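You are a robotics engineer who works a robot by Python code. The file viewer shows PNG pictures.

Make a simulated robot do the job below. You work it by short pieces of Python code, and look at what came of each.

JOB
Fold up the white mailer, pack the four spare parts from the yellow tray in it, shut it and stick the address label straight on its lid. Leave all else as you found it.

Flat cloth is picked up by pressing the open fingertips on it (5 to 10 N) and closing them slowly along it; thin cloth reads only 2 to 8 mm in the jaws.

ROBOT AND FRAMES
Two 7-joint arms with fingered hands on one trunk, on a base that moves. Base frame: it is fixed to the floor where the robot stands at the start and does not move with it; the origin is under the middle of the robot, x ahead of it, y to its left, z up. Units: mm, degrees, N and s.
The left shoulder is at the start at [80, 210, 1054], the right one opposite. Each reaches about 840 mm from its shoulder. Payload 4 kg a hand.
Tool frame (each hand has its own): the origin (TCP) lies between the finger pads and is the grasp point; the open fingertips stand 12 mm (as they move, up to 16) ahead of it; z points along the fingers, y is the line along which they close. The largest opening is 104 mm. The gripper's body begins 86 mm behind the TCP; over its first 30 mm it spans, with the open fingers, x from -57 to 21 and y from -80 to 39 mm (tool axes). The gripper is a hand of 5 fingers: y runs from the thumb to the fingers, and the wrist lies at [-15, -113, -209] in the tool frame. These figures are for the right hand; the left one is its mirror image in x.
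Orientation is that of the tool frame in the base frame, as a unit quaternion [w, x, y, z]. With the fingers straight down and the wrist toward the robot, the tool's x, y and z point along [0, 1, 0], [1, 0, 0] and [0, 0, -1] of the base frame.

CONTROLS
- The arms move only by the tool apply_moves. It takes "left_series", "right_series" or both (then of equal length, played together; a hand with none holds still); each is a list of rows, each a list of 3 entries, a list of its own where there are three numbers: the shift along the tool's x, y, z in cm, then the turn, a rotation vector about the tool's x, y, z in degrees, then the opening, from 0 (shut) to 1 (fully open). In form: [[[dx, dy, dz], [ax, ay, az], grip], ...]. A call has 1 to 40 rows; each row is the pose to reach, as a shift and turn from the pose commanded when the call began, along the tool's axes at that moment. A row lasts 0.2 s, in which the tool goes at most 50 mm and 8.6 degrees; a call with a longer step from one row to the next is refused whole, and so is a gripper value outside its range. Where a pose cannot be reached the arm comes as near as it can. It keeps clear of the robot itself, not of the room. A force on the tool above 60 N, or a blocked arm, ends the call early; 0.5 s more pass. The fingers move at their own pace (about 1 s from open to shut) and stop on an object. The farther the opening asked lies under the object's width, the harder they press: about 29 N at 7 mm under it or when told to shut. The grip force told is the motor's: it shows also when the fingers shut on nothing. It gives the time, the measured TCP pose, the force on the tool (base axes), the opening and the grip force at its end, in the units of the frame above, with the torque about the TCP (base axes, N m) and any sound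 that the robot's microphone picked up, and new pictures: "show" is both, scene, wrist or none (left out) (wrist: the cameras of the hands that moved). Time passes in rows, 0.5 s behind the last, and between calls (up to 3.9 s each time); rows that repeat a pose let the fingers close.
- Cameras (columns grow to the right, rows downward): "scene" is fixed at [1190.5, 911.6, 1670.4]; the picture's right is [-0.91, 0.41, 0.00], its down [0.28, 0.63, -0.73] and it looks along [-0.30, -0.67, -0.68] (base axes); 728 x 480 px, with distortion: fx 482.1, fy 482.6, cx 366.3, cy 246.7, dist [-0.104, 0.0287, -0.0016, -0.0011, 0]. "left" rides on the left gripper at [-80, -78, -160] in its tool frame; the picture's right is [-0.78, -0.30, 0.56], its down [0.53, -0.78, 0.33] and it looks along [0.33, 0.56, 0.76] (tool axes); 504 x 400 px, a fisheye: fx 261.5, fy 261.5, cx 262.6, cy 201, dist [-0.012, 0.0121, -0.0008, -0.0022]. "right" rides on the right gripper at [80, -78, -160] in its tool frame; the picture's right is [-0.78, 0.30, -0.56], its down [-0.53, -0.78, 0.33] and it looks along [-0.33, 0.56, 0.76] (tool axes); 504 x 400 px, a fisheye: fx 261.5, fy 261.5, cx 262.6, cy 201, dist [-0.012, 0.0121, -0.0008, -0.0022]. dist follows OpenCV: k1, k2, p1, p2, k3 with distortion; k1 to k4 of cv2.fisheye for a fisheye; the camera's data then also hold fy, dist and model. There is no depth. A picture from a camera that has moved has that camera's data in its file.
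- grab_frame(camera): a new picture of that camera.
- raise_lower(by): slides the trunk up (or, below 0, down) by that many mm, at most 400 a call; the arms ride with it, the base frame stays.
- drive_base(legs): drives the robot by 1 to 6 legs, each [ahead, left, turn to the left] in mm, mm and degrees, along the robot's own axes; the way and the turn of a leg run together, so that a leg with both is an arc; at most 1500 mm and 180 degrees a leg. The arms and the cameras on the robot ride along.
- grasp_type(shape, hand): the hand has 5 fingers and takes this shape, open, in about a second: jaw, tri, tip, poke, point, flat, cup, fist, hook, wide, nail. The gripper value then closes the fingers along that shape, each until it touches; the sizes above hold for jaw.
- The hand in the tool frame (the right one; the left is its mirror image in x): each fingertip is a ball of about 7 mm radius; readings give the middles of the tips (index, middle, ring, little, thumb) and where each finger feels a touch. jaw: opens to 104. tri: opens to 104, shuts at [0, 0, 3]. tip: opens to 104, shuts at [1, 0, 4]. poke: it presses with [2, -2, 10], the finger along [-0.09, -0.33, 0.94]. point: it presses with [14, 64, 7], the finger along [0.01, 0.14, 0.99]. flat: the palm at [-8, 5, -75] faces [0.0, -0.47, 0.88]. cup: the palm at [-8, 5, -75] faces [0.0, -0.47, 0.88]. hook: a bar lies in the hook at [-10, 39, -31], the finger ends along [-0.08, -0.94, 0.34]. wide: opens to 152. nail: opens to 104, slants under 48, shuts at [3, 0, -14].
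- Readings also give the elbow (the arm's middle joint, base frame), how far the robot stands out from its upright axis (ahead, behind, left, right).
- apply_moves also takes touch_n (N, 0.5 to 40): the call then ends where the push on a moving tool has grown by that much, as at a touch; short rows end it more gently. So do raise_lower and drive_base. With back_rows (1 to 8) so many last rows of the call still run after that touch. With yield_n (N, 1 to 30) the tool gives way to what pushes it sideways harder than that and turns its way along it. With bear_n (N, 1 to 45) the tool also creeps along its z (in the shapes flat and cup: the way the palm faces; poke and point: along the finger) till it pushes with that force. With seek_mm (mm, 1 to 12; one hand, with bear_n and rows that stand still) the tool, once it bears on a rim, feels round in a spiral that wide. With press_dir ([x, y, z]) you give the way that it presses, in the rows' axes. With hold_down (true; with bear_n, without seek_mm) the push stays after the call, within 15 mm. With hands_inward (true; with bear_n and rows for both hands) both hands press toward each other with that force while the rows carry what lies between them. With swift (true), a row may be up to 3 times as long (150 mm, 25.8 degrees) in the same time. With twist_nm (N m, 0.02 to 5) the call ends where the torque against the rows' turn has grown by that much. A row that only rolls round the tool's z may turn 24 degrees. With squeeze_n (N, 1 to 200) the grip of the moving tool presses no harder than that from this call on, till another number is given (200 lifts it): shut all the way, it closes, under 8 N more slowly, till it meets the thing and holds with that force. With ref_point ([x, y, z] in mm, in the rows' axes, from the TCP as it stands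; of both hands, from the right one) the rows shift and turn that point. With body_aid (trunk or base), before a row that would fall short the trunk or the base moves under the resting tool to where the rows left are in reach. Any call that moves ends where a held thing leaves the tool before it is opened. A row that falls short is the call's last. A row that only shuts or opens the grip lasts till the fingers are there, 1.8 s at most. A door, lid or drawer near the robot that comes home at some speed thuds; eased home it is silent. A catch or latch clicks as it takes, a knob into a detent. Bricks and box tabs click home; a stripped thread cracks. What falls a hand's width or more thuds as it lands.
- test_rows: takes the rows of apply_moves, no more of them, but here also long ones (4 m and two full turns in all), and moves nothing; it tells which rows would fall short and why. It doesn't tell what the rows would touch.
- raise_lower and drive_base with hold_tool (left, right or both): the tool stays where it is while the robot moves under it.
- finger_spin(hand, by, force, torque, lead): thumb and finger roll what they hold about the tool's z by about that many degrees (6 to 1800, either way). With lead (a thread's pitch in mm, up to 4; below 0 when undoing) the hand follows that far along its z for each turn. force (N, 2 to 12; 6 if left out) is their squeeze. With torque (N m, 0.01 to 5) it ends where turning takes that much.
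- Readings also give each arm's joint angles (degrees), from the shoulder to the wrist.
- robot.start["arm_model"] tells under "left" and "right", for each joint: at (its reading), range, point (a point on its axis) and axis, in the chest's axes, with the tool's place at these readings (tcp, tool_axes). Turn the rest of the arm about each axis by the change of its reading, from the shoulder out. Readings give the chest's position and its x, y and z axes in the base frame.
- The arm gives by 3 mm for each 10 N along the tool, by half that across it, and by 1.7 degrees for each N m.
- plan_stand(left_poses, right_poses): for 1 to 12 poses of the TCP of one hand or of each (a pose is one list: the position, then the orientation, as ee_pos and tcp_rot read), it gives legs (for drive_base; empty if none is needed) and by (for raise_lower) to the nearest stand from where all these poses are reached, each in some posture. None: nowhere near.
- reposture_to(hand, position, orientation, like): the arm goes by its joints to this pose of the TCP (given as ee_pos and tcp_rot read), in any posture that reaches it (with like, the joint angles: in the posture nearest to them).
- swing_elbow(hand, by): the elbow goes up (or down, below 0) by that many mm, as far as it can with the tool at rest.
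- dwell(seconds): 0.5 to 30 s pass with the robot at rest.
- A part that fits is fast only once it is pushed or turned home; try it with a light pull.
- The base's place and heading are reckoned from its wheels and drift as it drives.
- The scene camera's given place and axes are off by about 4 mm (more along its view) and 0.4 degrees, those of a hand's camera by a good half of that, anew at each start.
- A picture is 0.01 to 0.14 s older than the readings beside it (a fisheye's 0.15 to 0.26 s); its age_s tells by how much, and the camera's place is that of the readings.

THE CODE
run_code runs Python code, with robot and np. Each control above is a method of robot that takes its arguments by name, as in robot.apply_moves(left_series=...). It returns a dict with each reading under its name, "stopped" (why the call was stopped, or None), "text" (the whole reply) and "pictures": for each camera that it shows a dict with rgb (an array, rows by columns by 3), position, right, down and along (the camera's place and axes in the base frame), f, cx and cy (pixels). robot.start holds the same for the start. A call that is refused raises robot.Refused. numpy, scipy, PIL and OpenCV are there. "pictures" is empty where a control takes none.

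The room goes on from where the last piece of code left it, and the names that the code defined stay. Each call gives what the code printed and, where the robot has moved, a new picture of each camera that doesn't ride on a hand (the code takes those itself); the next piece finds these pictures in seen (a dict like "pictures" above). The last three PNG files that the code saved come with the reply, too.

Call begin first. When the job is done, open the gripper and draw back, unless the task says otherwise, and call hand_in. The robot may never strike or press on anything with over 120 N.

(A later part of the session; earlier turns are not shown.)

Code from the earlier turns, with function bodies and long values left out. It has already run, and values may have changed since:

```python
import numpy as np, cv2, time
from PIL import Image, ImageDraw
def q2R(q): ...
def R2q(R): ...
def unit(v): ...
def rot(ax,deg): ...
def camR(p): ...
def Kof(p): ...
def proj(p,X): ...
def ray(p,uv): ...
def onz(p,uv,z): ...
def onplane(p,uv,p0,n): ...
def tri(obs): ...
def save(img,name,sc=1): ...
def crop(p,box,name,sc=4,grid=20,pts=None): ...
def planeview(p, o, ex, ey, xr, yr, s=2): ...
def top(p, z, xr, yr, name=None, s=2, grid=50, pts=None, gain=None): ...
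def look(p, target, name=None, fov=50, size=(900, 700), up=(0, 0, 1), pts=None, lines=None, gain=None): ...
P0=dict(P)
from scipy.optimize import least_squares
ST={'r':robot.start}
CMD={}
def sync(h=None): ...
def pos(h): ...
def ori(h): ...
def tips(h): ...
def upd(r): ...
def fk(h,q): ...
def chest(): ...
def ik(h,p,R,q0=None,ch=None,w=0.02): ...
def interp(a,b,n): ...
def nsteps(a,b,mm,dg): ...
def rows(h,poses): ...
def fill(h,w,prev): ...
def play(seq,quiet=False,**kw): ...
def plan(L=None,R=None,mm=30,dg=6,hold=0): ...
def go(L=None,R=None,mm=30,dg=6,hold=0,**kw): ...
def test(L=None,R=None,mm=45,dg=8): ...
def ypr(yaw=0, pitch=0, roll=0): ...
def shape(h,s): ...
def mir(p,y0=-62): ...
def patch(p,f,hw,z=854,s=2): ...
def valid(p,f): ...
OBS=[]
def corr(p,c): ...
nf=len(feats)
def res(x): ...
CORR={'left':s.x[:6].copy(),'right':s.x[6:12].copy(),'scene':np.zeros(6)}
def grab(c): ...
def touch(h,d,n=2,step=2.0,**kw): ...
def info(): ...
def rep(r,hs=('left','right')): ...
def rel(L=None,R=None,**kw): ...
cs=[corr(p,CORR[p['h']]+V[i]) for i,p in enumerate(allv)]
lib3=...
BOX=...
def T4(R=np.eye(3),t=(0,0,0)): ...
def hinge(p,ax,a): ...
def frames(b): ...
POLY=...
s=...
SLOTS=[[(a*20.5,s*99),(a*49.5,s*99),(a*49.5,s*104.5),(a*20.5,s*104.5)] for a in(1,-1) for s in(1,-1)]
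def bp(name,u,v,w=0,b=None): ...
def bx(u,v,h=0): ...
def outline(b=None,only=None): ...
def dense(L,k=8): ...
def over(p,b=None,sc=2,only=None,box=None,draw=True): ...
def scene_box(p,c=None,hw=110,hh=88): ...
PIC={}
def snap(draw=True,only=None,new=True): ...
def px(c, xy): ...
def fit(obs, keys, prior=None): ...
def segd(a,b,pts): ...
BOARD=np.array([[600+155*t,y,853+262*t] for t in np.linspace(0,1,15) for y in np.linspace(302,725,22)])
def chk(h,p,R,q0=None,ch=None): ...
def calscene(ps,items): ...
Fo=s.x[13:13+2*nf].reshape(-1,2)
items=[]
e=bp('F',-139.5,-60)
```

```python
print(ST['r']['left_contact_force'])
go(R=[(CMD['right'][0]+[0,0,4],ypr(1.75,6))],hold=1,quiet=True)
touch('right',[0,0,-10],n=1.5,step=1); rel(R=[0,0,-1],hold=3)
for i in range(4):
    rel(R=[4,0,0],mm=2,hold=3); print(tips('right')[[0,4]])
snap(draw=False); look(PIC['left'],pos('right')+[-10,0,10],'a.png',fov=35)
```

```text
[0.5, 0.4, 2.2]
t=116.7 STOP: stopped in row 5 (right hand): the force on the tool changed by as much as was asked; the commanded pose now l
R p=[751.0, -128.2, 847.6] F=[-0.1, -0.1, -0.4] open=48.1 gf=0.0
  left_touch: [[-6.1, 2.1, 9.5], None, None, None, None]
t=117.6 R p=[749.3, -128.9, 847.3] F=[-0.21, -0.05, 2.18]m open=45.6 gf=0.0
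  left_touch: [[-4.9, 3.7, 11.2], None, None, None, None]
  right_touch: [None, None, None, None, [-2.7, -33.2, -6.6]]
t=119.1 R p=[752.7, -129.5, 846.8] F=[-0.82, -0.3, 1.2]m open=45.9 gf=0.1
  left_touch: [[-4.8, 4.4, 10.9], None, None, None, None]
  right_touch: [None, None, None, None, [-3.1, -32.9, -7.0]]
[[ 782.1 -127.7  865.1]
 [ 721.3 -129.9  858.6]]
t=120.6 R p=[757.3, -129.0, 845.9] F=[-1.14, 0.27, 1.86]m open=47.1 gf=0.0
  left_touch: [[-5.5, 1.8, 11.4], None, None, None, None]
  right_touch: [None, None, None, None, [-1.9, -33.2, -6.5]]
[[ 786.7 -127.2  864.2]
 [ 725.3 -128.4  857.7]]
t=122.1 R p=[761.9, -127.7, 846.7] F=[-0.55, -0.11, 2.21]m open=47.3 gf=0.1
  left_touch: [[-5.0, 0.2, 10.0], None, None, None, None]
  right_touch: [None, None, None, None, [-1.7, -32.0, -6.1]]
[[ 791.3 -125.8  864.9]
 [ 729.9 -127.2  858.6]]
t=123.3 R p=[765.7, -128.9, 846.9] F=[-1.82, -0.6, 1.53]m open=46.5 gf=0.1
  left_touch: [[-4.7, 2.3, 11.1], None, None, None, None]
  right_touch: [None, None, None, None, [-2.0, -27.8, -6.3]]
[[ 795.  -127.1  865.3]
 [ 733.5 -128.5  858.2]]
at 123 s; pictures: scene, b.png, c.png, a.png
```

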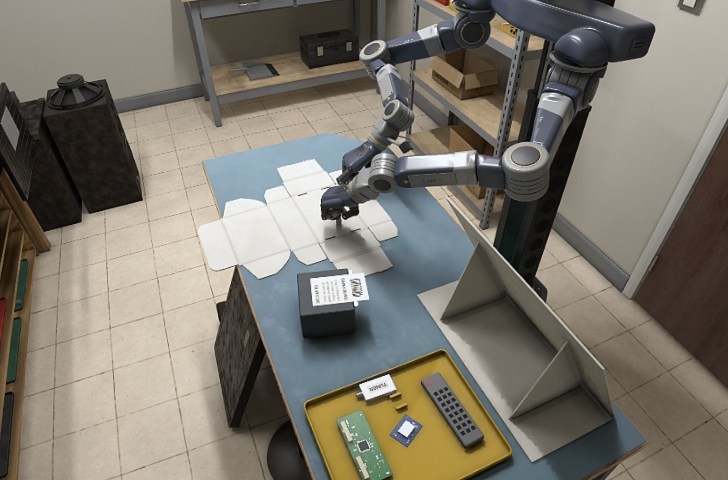

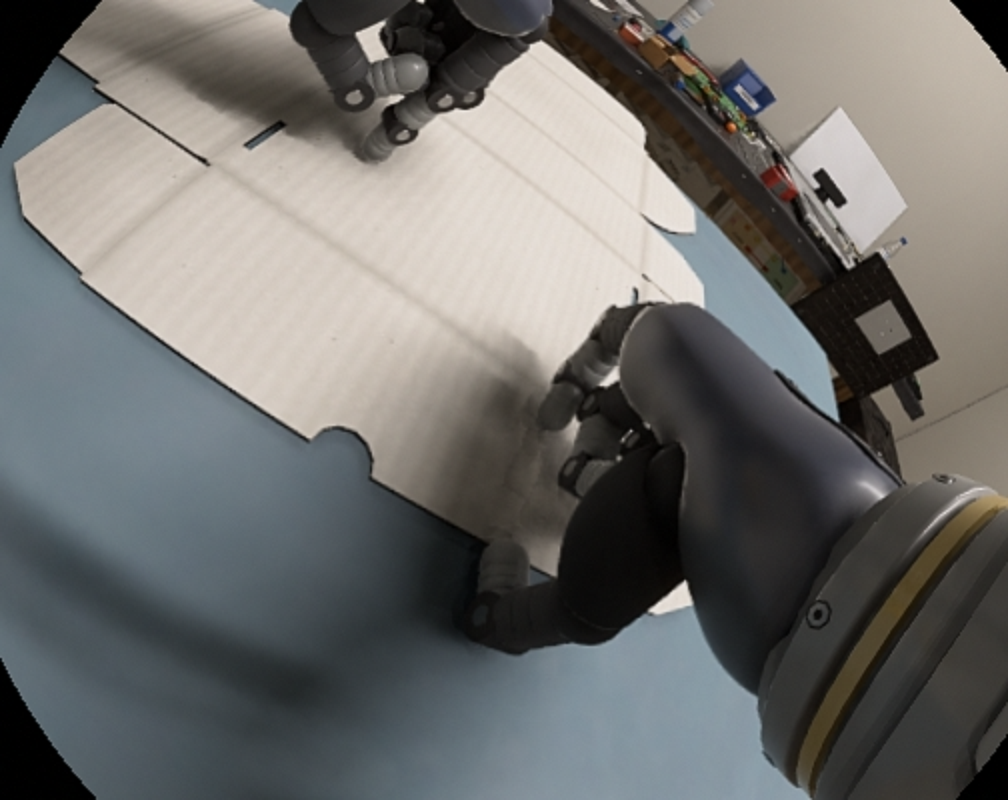

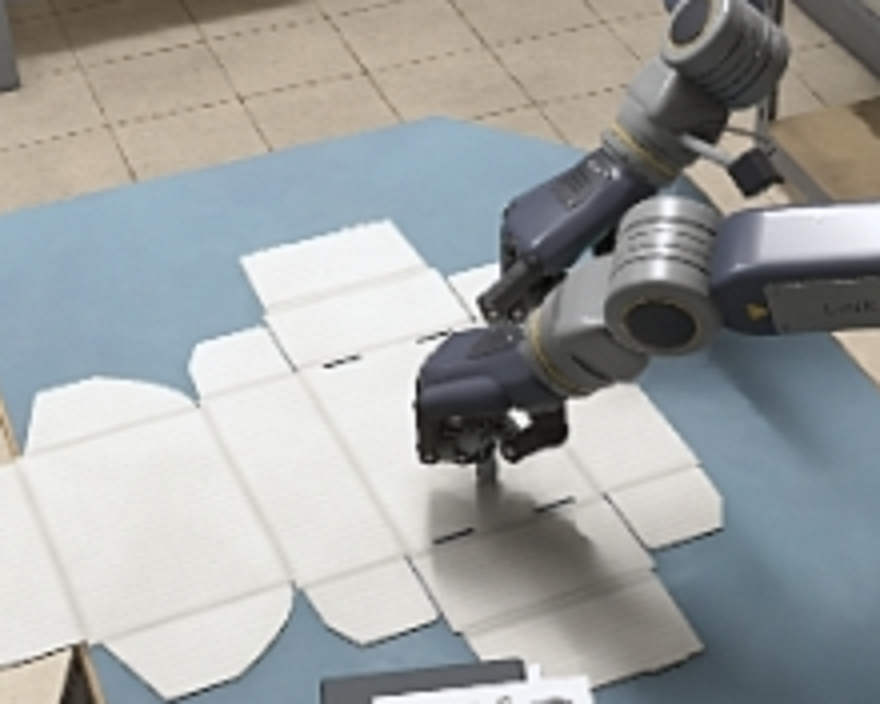

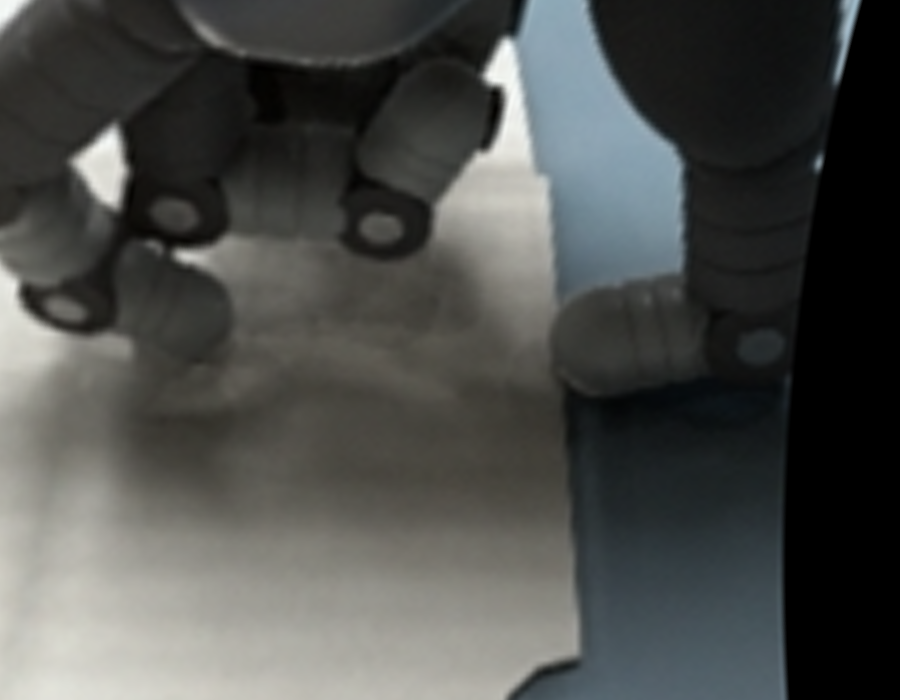

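```python
go(L=[(CMD['left'][0]+[0,0,25],)],R=[(CMD['right'][0]+[-15,0,0],),(CMD['right'][0]+[-15,0,25],)],mm=10,quiet=True)
go(L=[([880,-72,885],ypr(-65,18))],R=[([748,-100,870],ypr(3,5))],hold=2); info()
snap()
```

```text
t=126.9 L p=[878.2, -71.3, 888.0] F=[0.06, 0.43, 0.17]m open=0.0 gf=0.2
R p=[747.3, -98.5, 868.1] F=[0.34, 0.34, 0.0]m open=46.8 gf=0.1
left elbow [572.9, 263.5, 1078.6] q [23.7, 65.8, -81.2, 56.4, 107.4, -41.4, -54.6] tips [[876.5, -72.6, 884.8], [866.5, -60.1, 925.8]]
right elbow [573.1, -418.3, 1090.1] q [25.7, 66.8, -100.9, 100.9, 22.9, -76.2, 83.1] tips [[776.8, -96.0, 886.1], [715.3, -98.9, 879.9]]
at 127 s; pictures: scene, a.png, b.png, c.png
```

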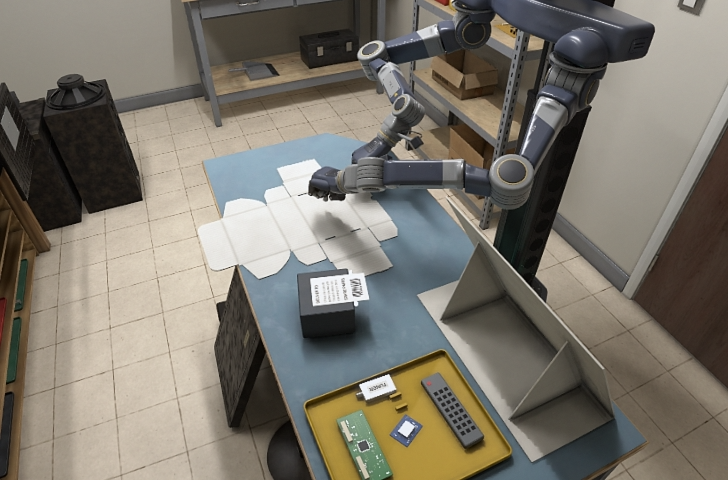

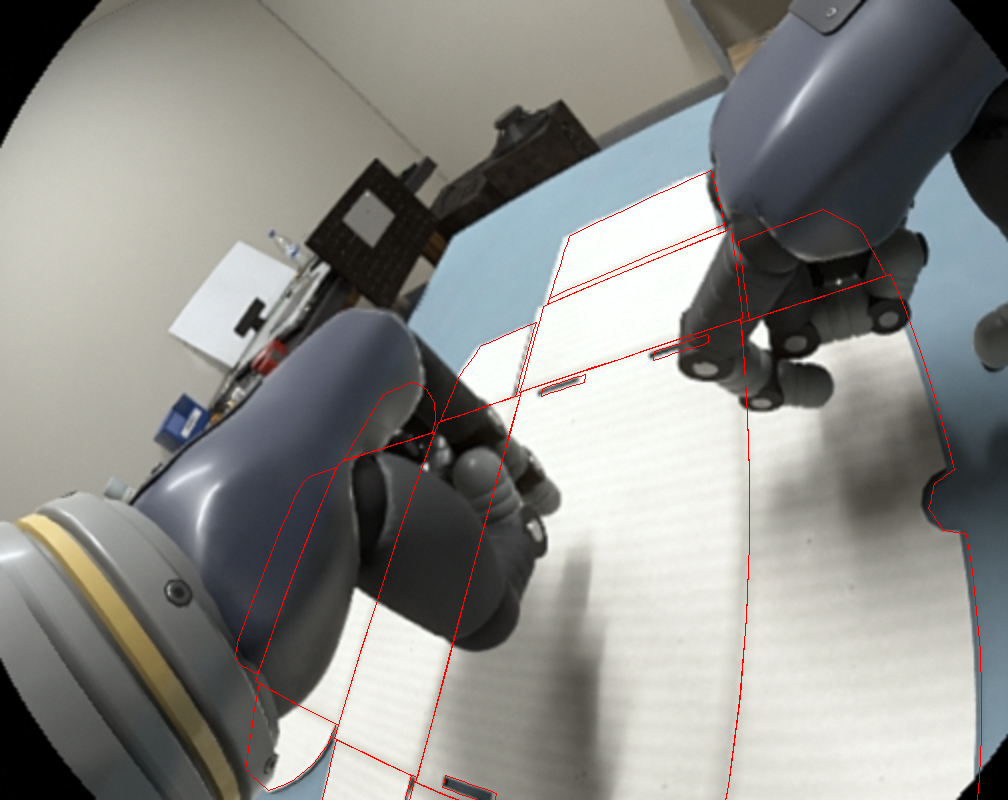

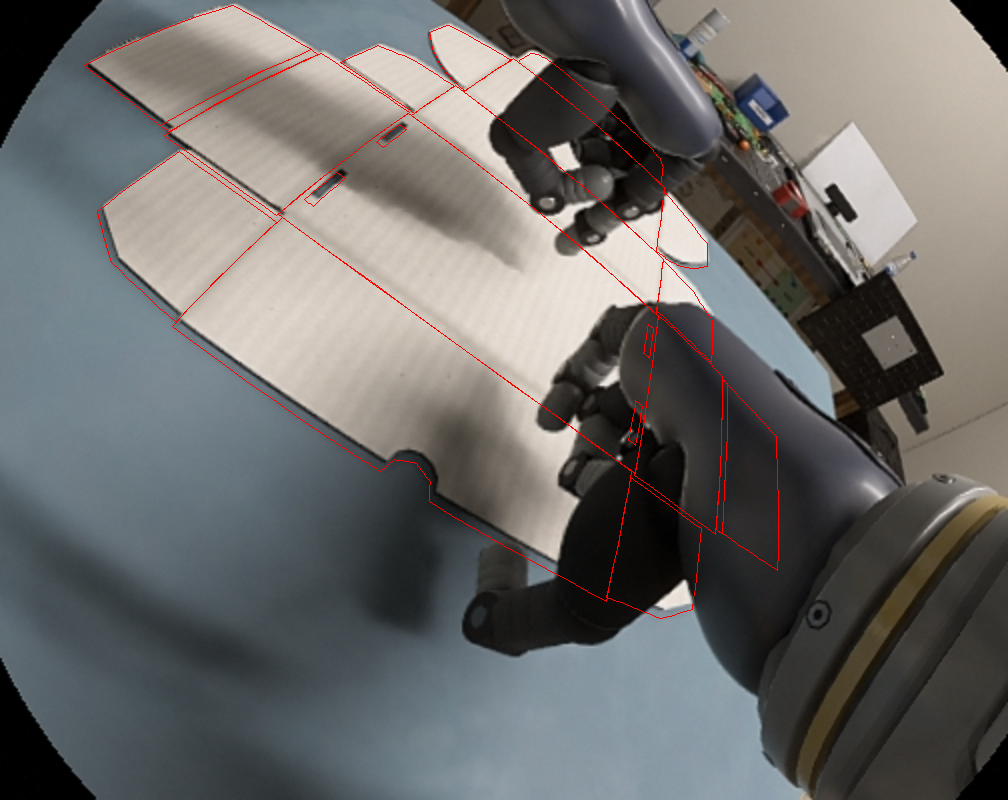

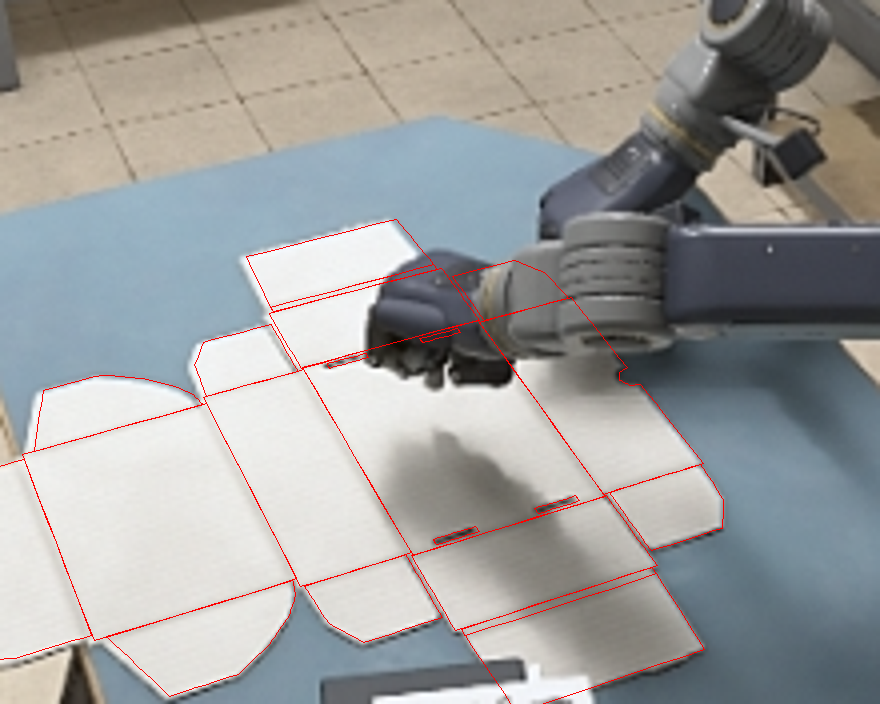

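```python
BOX.update(x=876,yaw=2.1)
go(L=[([880,-72,868],)],R=[([752,-100,854],)],hold=1,quiet=True)
touch('left',[0,0,-12],quiet=True); rel(L=[0,0,-3],hold=2); rel(L=[0,0,-3],hold=3)
touch('right',[0,0,-12],n=1.5,step=1,quiet=True); rel(R=[0,0,-1.5],hold=3)
def st(r=None):
    r=ST['r']; print('  L',r['left_ee_pos'],r.get('left_mean force'),r.get('left_touch',[None])[0],'| R',r['right_ee_pos'],r.get('right_mean force'),r['right_opening'],r.get('right_touch'),tips('right')[4])
rel(R=[8,0,0],mm=2,hold=3,quiet=True); st()
for i in range(4):
    r=rel(R=[2.5,0,0],mm=1.25,hold=3,quiet=True); st()
    if r['right_mean force'][0]<-6: break
snap(draw=False); look(PIC['left'],pos('right')+[-20,0,10],'a.png',fov=25)
```

```text
t=130.3 L p=[880.3, -72.7, 862.4] F=[0.3, 0.29, 4.96]m open=0.0 gf=0.1
  left_touch: [[-5.0, 4.3, 11.3], None, None, None, None]
t=131.6 L p=[880.5, -73.0, 862.5] F=[-0.82, 1.09, 10.1]m open=0.0 gf=0.1
  left_touch: [[-4.9, 4.5, 11.0], None, None, None, None]
t=134.8 R p=[750.5, -100.1, 846.5] F=[-0.01, -0.83, 3.39]m open=46.9 gf=0.0
  right_touch: [None, None, None, None, [-3.0, -29.7, -6.5]]
  L [880.1, -74.3, 864.8] [0.03, -0.05, -0.01] None | R [758.0, -100.5, 846.6] [-2.47, -0.3, 4.41] 46.5 [None, None, None, None, [-1.8, -31.4, -6.5]] [ 725.4 -100.1  858.2]
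  L [880.0, -74.2, 864.8] [-0.2, -0.05, 0.27] None | R [760.2, -98.9, 845.8] [-2.96, 0.25, 4.42] 46.9 [None, None, None, None, [-2.1, -29.5, -6.6]] [728.3 -99.1 856.7]
  L [880.0, -74.3, 864.8] [0.17, 0.34, -0.05] None | R [762.3, -98.3, 845.5] [-2.76, -0.05, 4.36] 46.9 [None, None, None, None, [-2.0, -29.5, -7.0]] [730.4 -98.5 856.4]
  L [880.1, -74.4, 864.7] [-0.07, 0.24, -0.09] None | R [765.8, -99.4, 845.2] [-2.11, -0.49, 3.75] 46.7 [None, None, None, None, [-2.6, -28.9, -7.2]] [ 733.4 -100.6  857.3]
  L [880.0, -74.4, 864.8] [-0.07, 0.16, 0.09] None | R [768.2, -98.8, 846.4] [-2.87, -0.34, 4.08] 47.3 [None, None, None, None, [-2.2, -26.9, -7.7]] [735.1 -99.4 857.3]
at 141 s; pictures: scene, b.png, c.png, a.png
```

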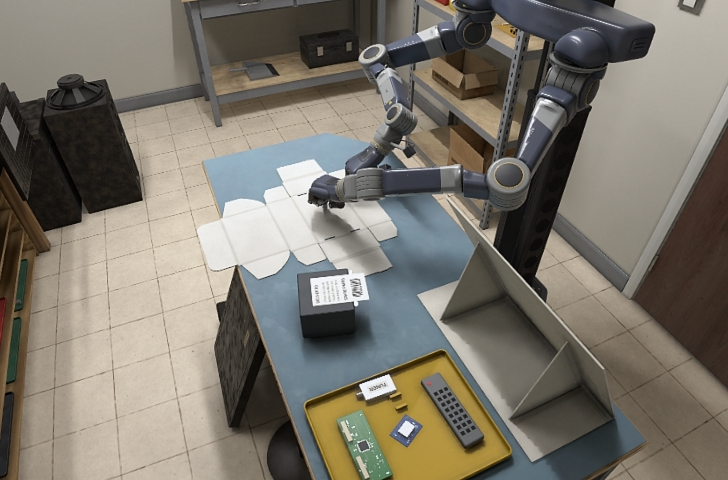

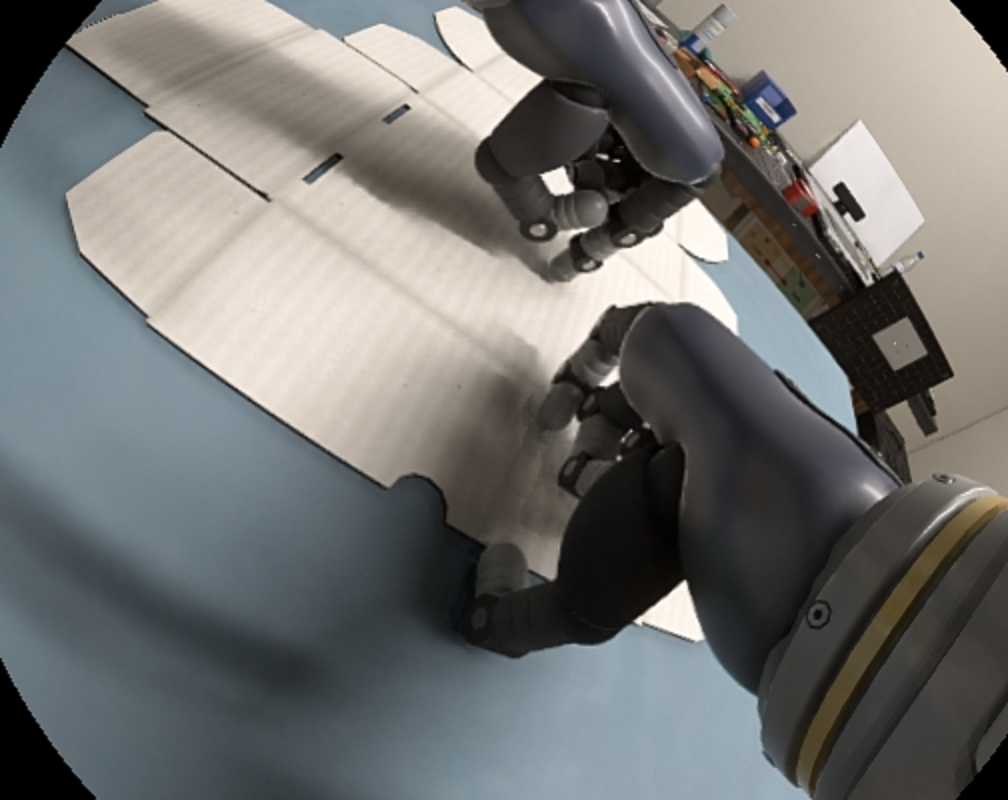

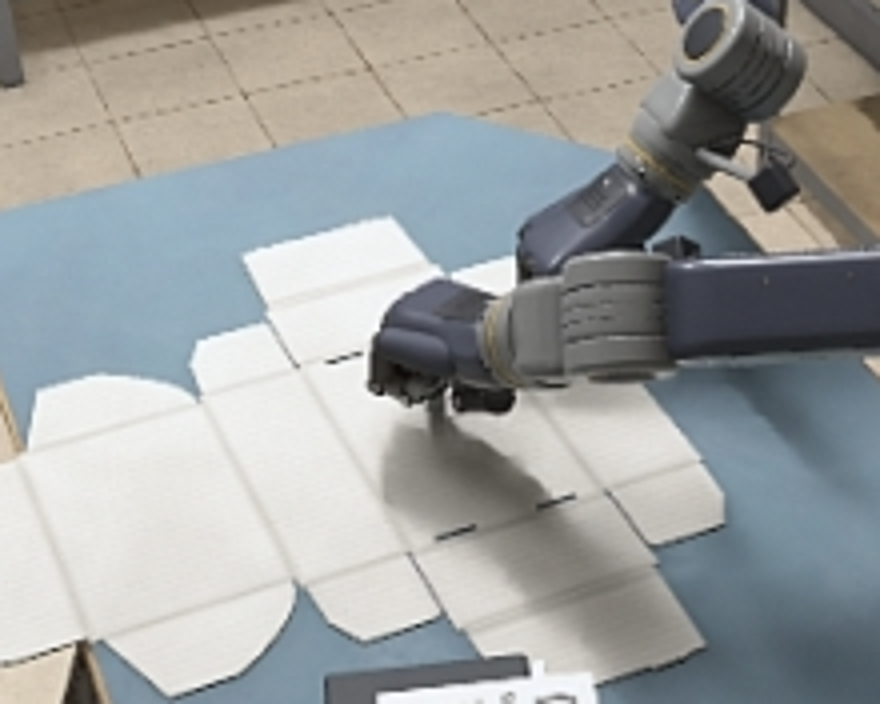

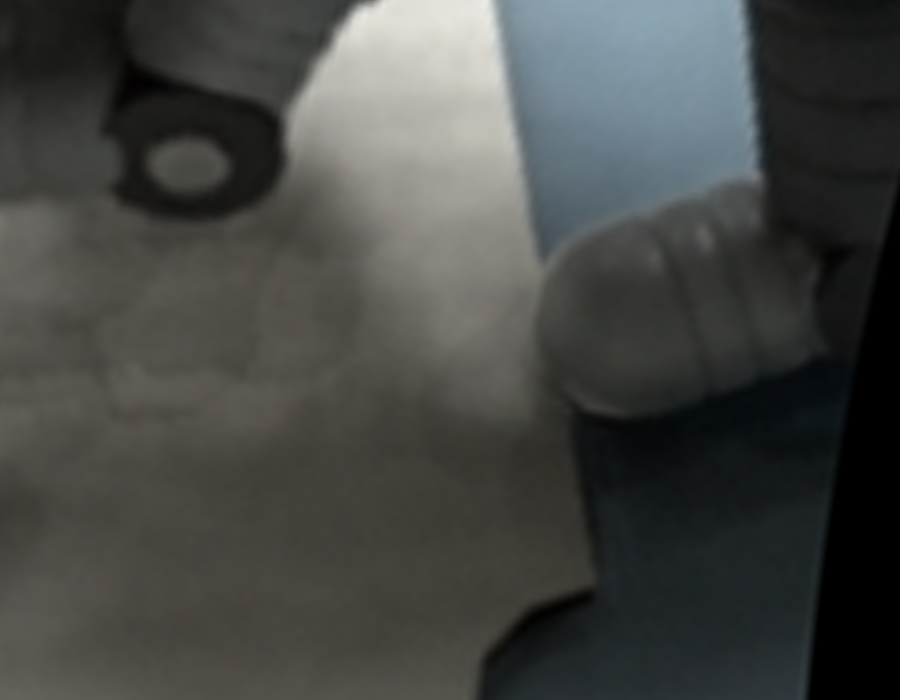

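```python
rel(R=[-3,0,0.5],hold=1,quiet=True)
sync('left')
def press(h,n,k=6,**kw):
    return play({h:[list(CMD[h])]*k},bear_n=n,hold_down=True,**kw)
r=press('left',12); print(r['text'][-400:])
for i in range(5):
    r=rel(R=[2,0,0],mm=1,hold=3,quiet=True); st()
    if r['right_mean force'][0]<-7.5: break
snap(draw=False); look(PIC['left'],pos('right')+[-20,0,10],'a.png',fov=25)
```

```text
t=143.1 L p=[881.6, -74.9, 861.5] F=[-0.87, 0.84, 9.97]m open=0.0 gf=0.1
  left_still pressing with: 12
  left_touch: [[-4.8, 3.1, 10.9], None, None, None, None]
  right_touch: [None, None, None, None, [-1.7, -28.2, -6.3]]
s: [25.1, 64.6, -101.4, 94.8, 21.4, -71.3, 81.4]
right_elbow: [568.1, -414.3, 1080.0]
left joints allow a turn about the tool's z of: [40.0, -10.0]
trunk travel left (down, up): [-579.0, 261.0]
robot x, y, heading: [248.1, -72.4, -0.0]
stands out: [685.0, 270.0, 399.0, 401.0]
chest position: [251.9, -71.1, 1203.6]
chest axes: [[1.0, 0.0008, -0.0012], [-0.0008, 1.0, -0.0003], [0.0012, 0.0003, 1.0]]
  L [881.1, -74.8, 861.5] [-1.51, 1.66, 11.76] [-5.0, 3.1, 11.2] | R [766.7, -99.5, 846.8] [-1.62, -0.85, 3.91] 47.7 [None, None, None, None, [-3.5, -26.7, -5.4]] [ 733.1 -101.4  857.3]
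  L [881.1, -74.7, 861.7] [-2.37, 1.51, 11.96] [-4.2, 3.2, 11.0] | R [767.5, -100.2, 845.3] [-1.61, -0.93, 2.93] 46.8 [None, None, None, None, [-1.2, -29.2, -6.7]] [735.7 -99.8 857.6]
  L [881.1, -74.6, 861.2] [-2.06, 1.82, 11.93] [-5.2, 3.4, 10.4] | R [767.9, -98.8, 847.2] [-3.35, -0.4, 2.43] 47.7 [None, None, None, None, [-2.0, -27.1, -6.8]] [ 734.7 -100.   858.3]
  L [881.9, -73.3, 862.6] [-2.04, 2.99, 11.29] [-5.3, 4.9, 11.2] | R [768.3, -98.8, 847.2] [-7.55, -1.27, 2.86] 47.7 [None, None, None, None, [-2.3, -27.2, -7.0]] [ 735.1 -100.1  858.4]
at 149 s; pictures: scene, b.png, c.png, a.png
```

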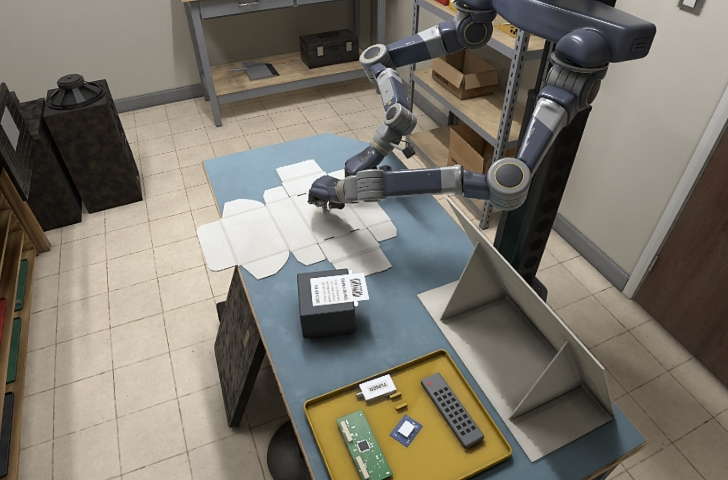

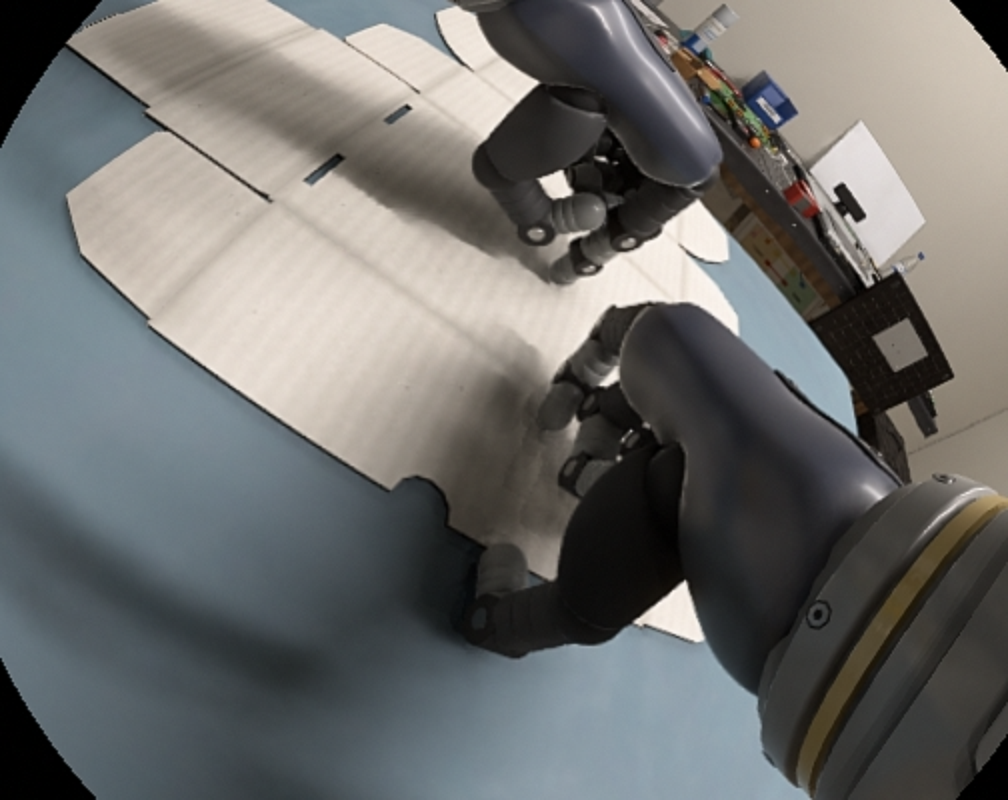

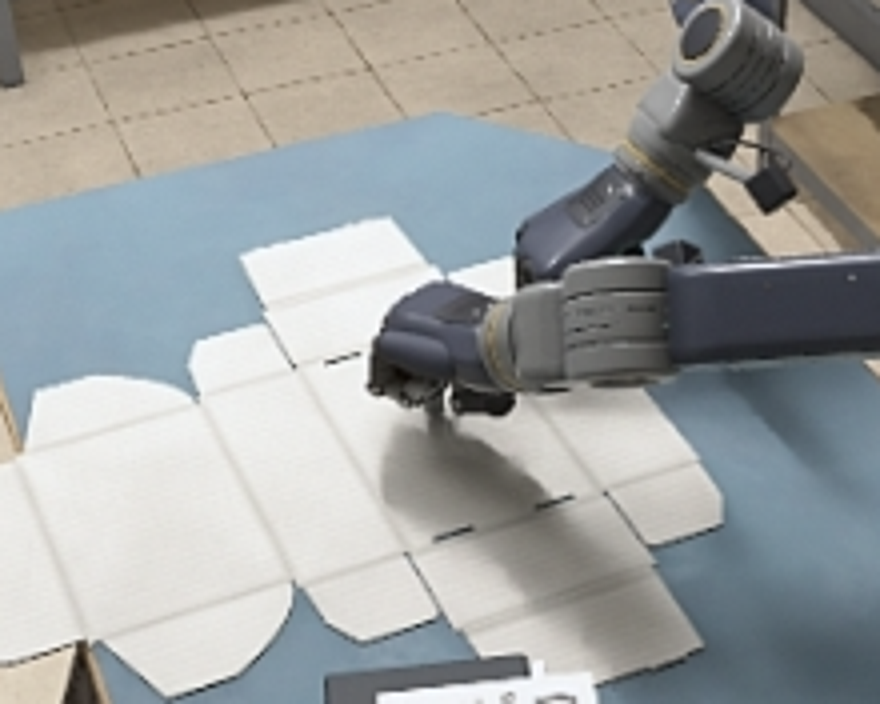

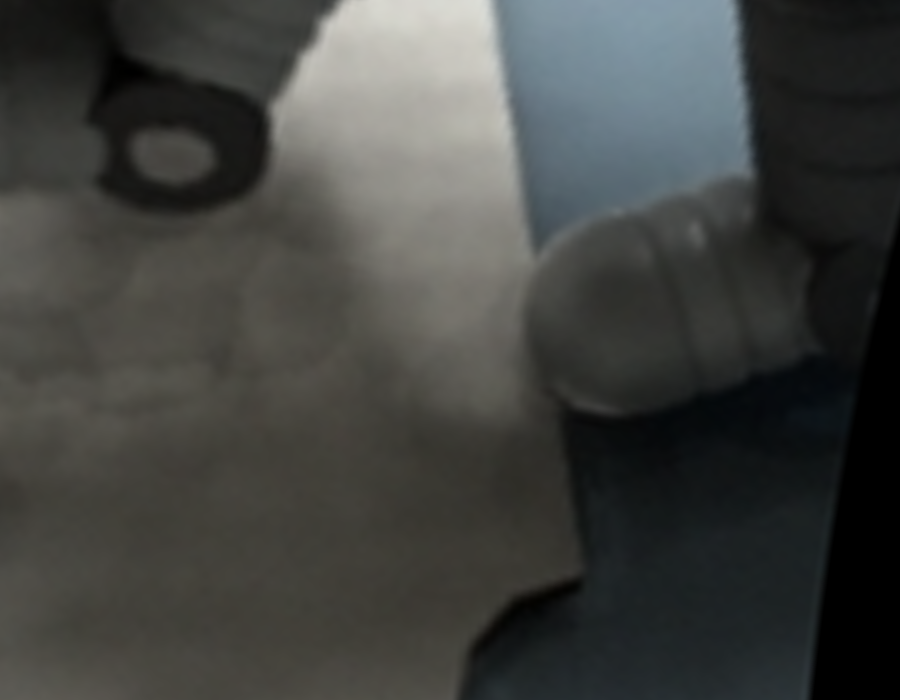

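```python
for dz,dx in [(2,0),(2,0),(2,0.2),(3,.4)]:
    r=rel(R=[dx,0,dz],mm=1,hold=3,quiet=True); st()
snap(draw=True,only=['F','FL','FR']); look(PIC['left'],pos('right')+[-20,0,10],'a.png',fov=25)
```

```text
L [883.2, -75.6, 862.2] [0.28, 0.99, 11.88] [-4.9, 4.4, 10.9] | R [769.7, -97.9, 846.7] [-6.57, -0.5, 0.16] 46.8 [None, None, None, None, [-0.7, -26.1, -6.8]] [737.9 -97.7 858.5]
  L [881.8, -76.8, 861.7] [3.43, -2.61, 11.84] [-5.7, -2.6, 7.3] | R [769.4, -97.6, 848.4] [-6.72, 1.13, -0.25] 46.0 [None, None, None, None, [-2.1, -25.3, -7.1]] [737.5 -97.8 860.9]
  L [880.5, -75.8, 861.1] [-1.96, -1.56, 13.4] [-5.5, -1.9, 8.9] | R [771.1, -99.6, 850.6] [-4.54, 1.2, -0.42] 46.9 [None, None, None, None, [-3.2, -26.3, -5.7]] [ 738.3 -100.3  861.9]
  L [880.9, -77.7, 861.9] [-1.79, -0.97, 11.71] [-5.7, -2.3, 8.8] | R [771.1, -100.0, 852.3] [-4.36, -0.67, -0.89] 46.6 [None, None, None, None, [-1.5, -26.3, -5.7]] [ 739.7 -100.4  864.7]
at 155 s; pictures: scene, b.png, c.png, a.png
```

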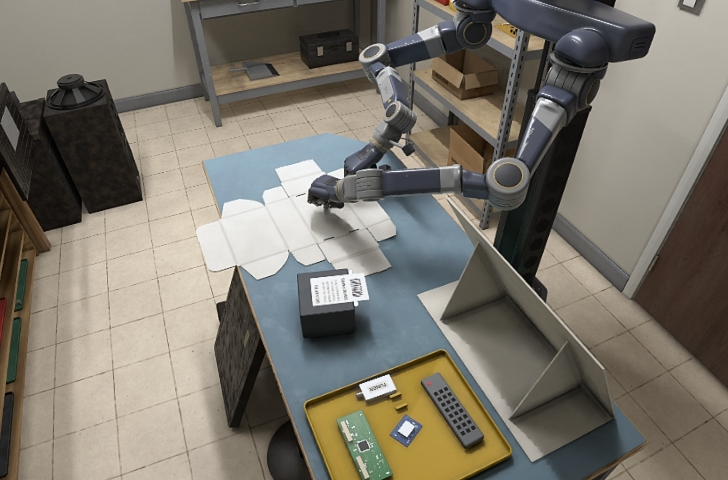

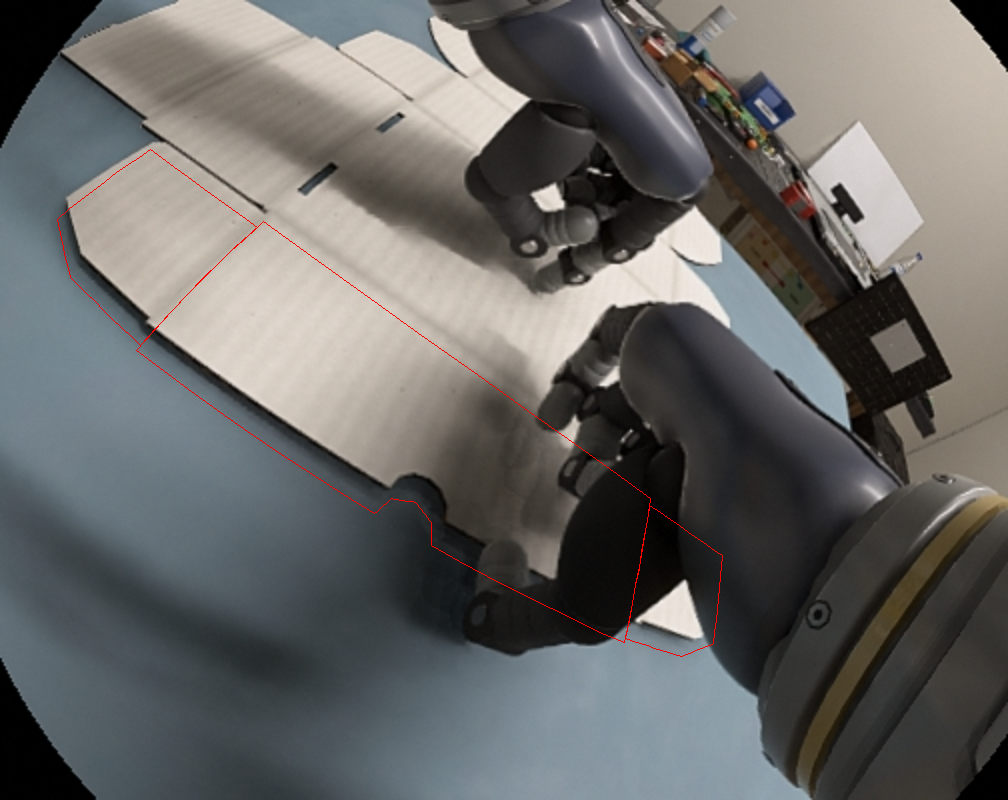

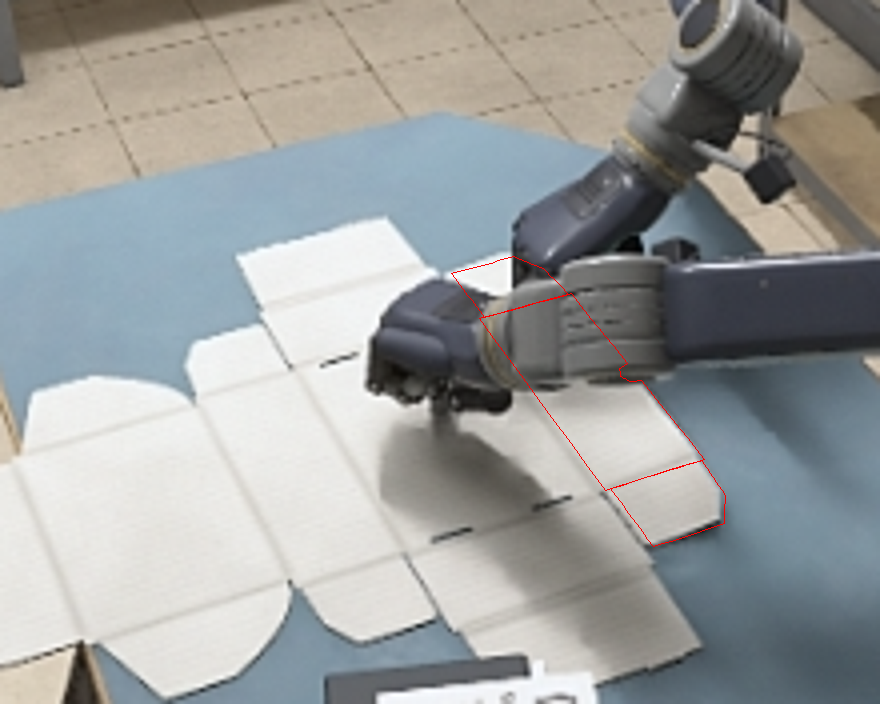

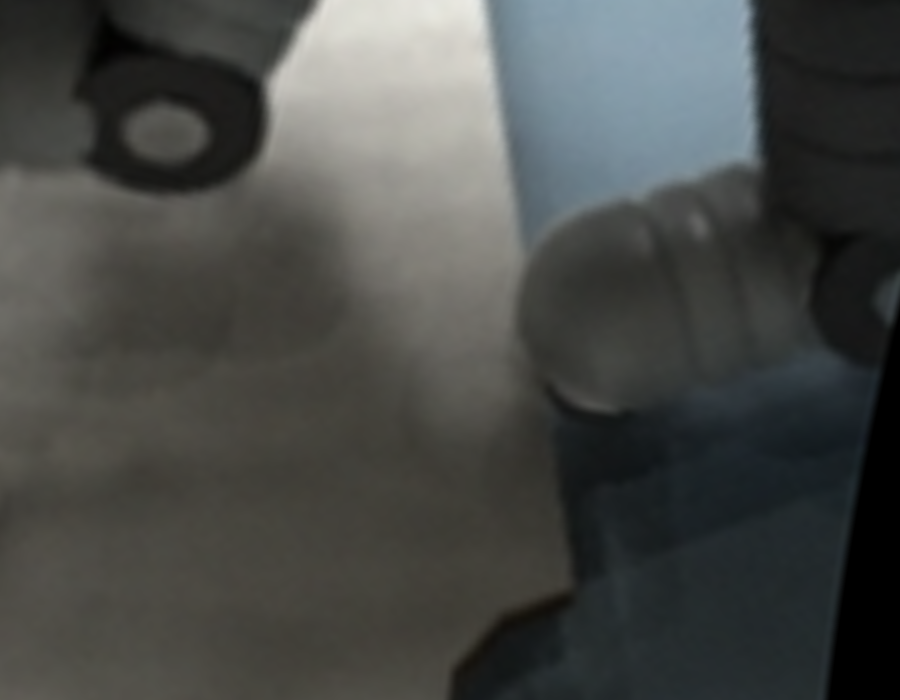

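```python
def arc(h,c_tool,H,d,r,a0,a1,da=7,Fr=3.0,k=2.5,Rf=None,mm=2.5,log=True):
    # contact point c_tool swings about the crease point H; d = flat direction of the panel
    d=np.array(d,float); up=np.array([0,0,1.]); n=int(np.ceil(abs(a1-a0)/da)); 
    for a in np.linspace(a0,a1,n+1)[1:]:
        er=d*np.cos(np.radians(a))+up*np.sin(np.radians(a)); et=-d*np.sin(np.radians(a))+up*np.cos(np.radians(a))
        R=CMD[h][1] if Rf is None else Rf(a)
        res=go(**{h[0].upper():[(H+r*er-R@np.array(c_tool),R)]},mm=mm,hold=2,quiet=True)
        F=np.array(res.get(h+'_mean force',res[h+'_contact_force'])); fr=F@er; ft=-F@et
        o='left' if h=='right' else 'right'
        if log: print('a %.0f r %.1f Fr %.1f Ft %.1f'%(a,r,fr,ft),[t for t in res.get(h+'_touch',[]) if t],'other',res.get(o+'_mean force'),res['stopped'] or '')
        if res['stopped'] or np.linalg.norm(F)>22: break
        if Fr is not None: r+=np.clip((fr-Fr)/k*.7,-1.5,2.5)
    return r
ct=np.array([-2,-26,-6.])
c=pos('right')+ori('right')@ct; d=-rot([0,0,1],2.5)@np.array([1,0,0.])
H=c-d*72.9; H[2]=852.7; cc=CMD['right'][0]+CMD['right'][1]@ct; r0=np.linalg.norm(cc-H); a0=np.degrees(np.arcsin((cc[2]-H[2])/r0)); print(c,H,r0,a0)
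r0=arc('right',ct,H,d,r0,a0,40,da=5)
BOX.update(x=882,F=40); snap()
```

```text
[ 744.8 -103.5  856. ] [ 817.7 -100.3  852.7] 69.94701056014947 4.671822630544571
a 9 r 69.9 Fr 0.1 Ft 0.3 [] other [-0.56, -2.79, 11.92] 
a 14 r 69.1 Fr -0.1 Ft -0.3 [] other [2.02, -3.26, 12.08] 
a 18 r 68.3 Fr 0.0 Ft -0.0 [] other [-0.84, -2.46, 12.32] 
a 22 r 67.4 Fr 0.2 Ft -0.1 [] other [-1.16, -1.95, 11.88] 
a 27 r 66.6 Fr 0.3 Ft 0.1 [] other [-1.04, -1.66, 12.26] 
a 31 r 65.9 Fr 0.3 Ft -0.1 [] other [-3.05, 0.4, 11.45] 
a 36 r 65.1 Fr 0.1 Ft -0.0 [] other [-3.78, 3.11, 11.51] 
a 40 r 64.3 Fr -0.4 Ft 0.1 [] other [-2.24, 2.53, 12.96]
at 167 s; pictures: scene, a.png, b.png, c.png
```

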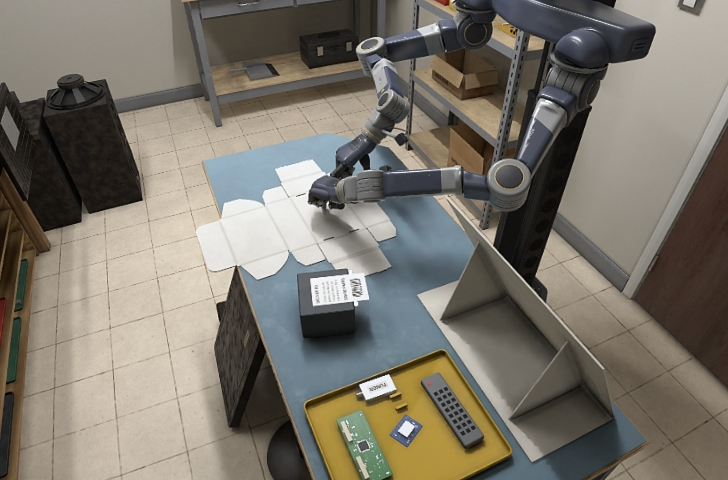

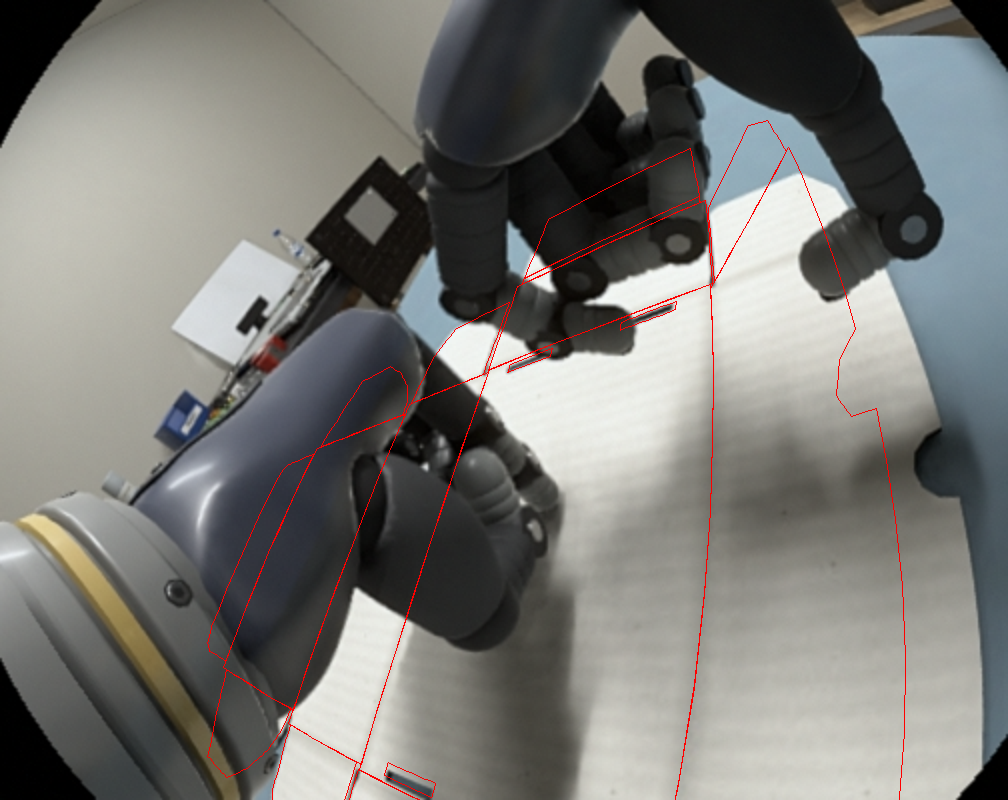

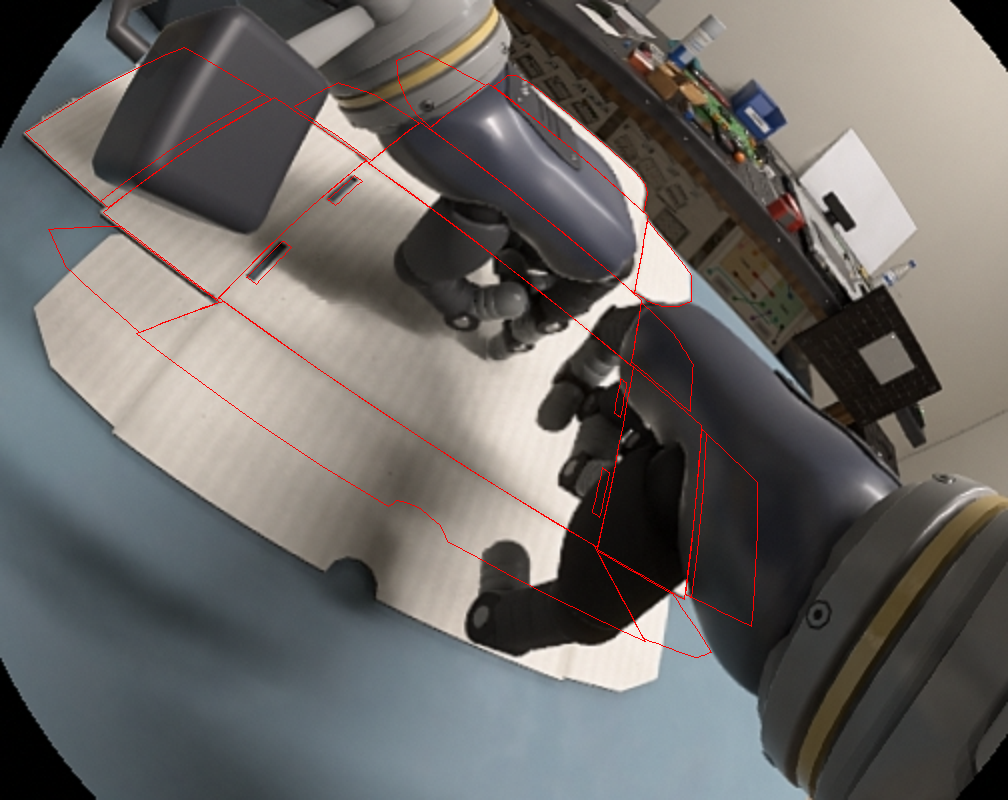

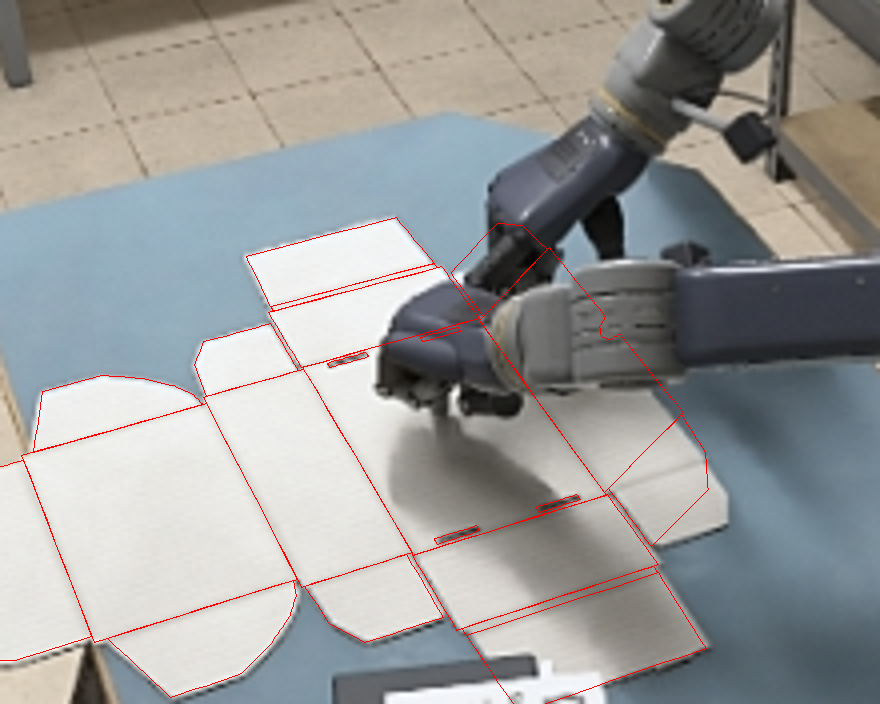

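```python
BOX.update(F=0)
sync()
go(L=[(CMD['left'][0]+[0,0,40],),([880,60,930],ypr(-10,18))],R=[(CMD['right'][0]+[0,-30,30],),([860,-230,930],ypr(0,18),1)],hold=1,quiet=True)
shape('right','poke')
a=bx(64+17,190); b=bx(64+17,-190); print(a,b)
go(L=[([a[0],a[1],900],ypr(0,18)),([a[0],a[1],875],)],R=[([b[0],b[1],900],ypr(0,18)),([b[0],b[1],875],)],hold=2); info()
snap()
ps=PIC['scene']
for n,uv in [('shelf post',(970,455)),('shelf post far',(818,298)),('shelf post back',(1068,425))]: print(n,onz(ps,np.array(uv)/2,0))
```

```text
[956.  129.4 852.7] [ 969.9 -250.3  852.7]
t=173.9 L p=[956.1, 127.8, 868.1] F=[-0.23, -0.57, -0.13]m open=0.0 gf=0.1
R p=[970.1, -250.1, 875.8] F=[0.13, 0.04, -0.65]m open=0.0 gf=0.1
left elbow [531.1, 313.5, 1065.9] q [36.0, 62.3, -85.8, 66.1, 21.5, -39.7, 52.5] tips [[957.3, 124.7, 865.1], [940.4, 121.2, 905.8]]
right elbow [563.3, -445.8, 1109.5] q [31.3, 70.6, -95.7, 62.6, 25.9, -37.1, 63.7] tips [[972.1, -247.7, 873.4], [954.6, -244.7, 913.6]]
shelf post [-168.8 -618.7    0. ]
shelf post far [ -154.  -1478.5     0. ]
shelf post back [-496.2 -617.2    0. ]
at 174 s; pictures: scene, a.png, b.png, c.png
```

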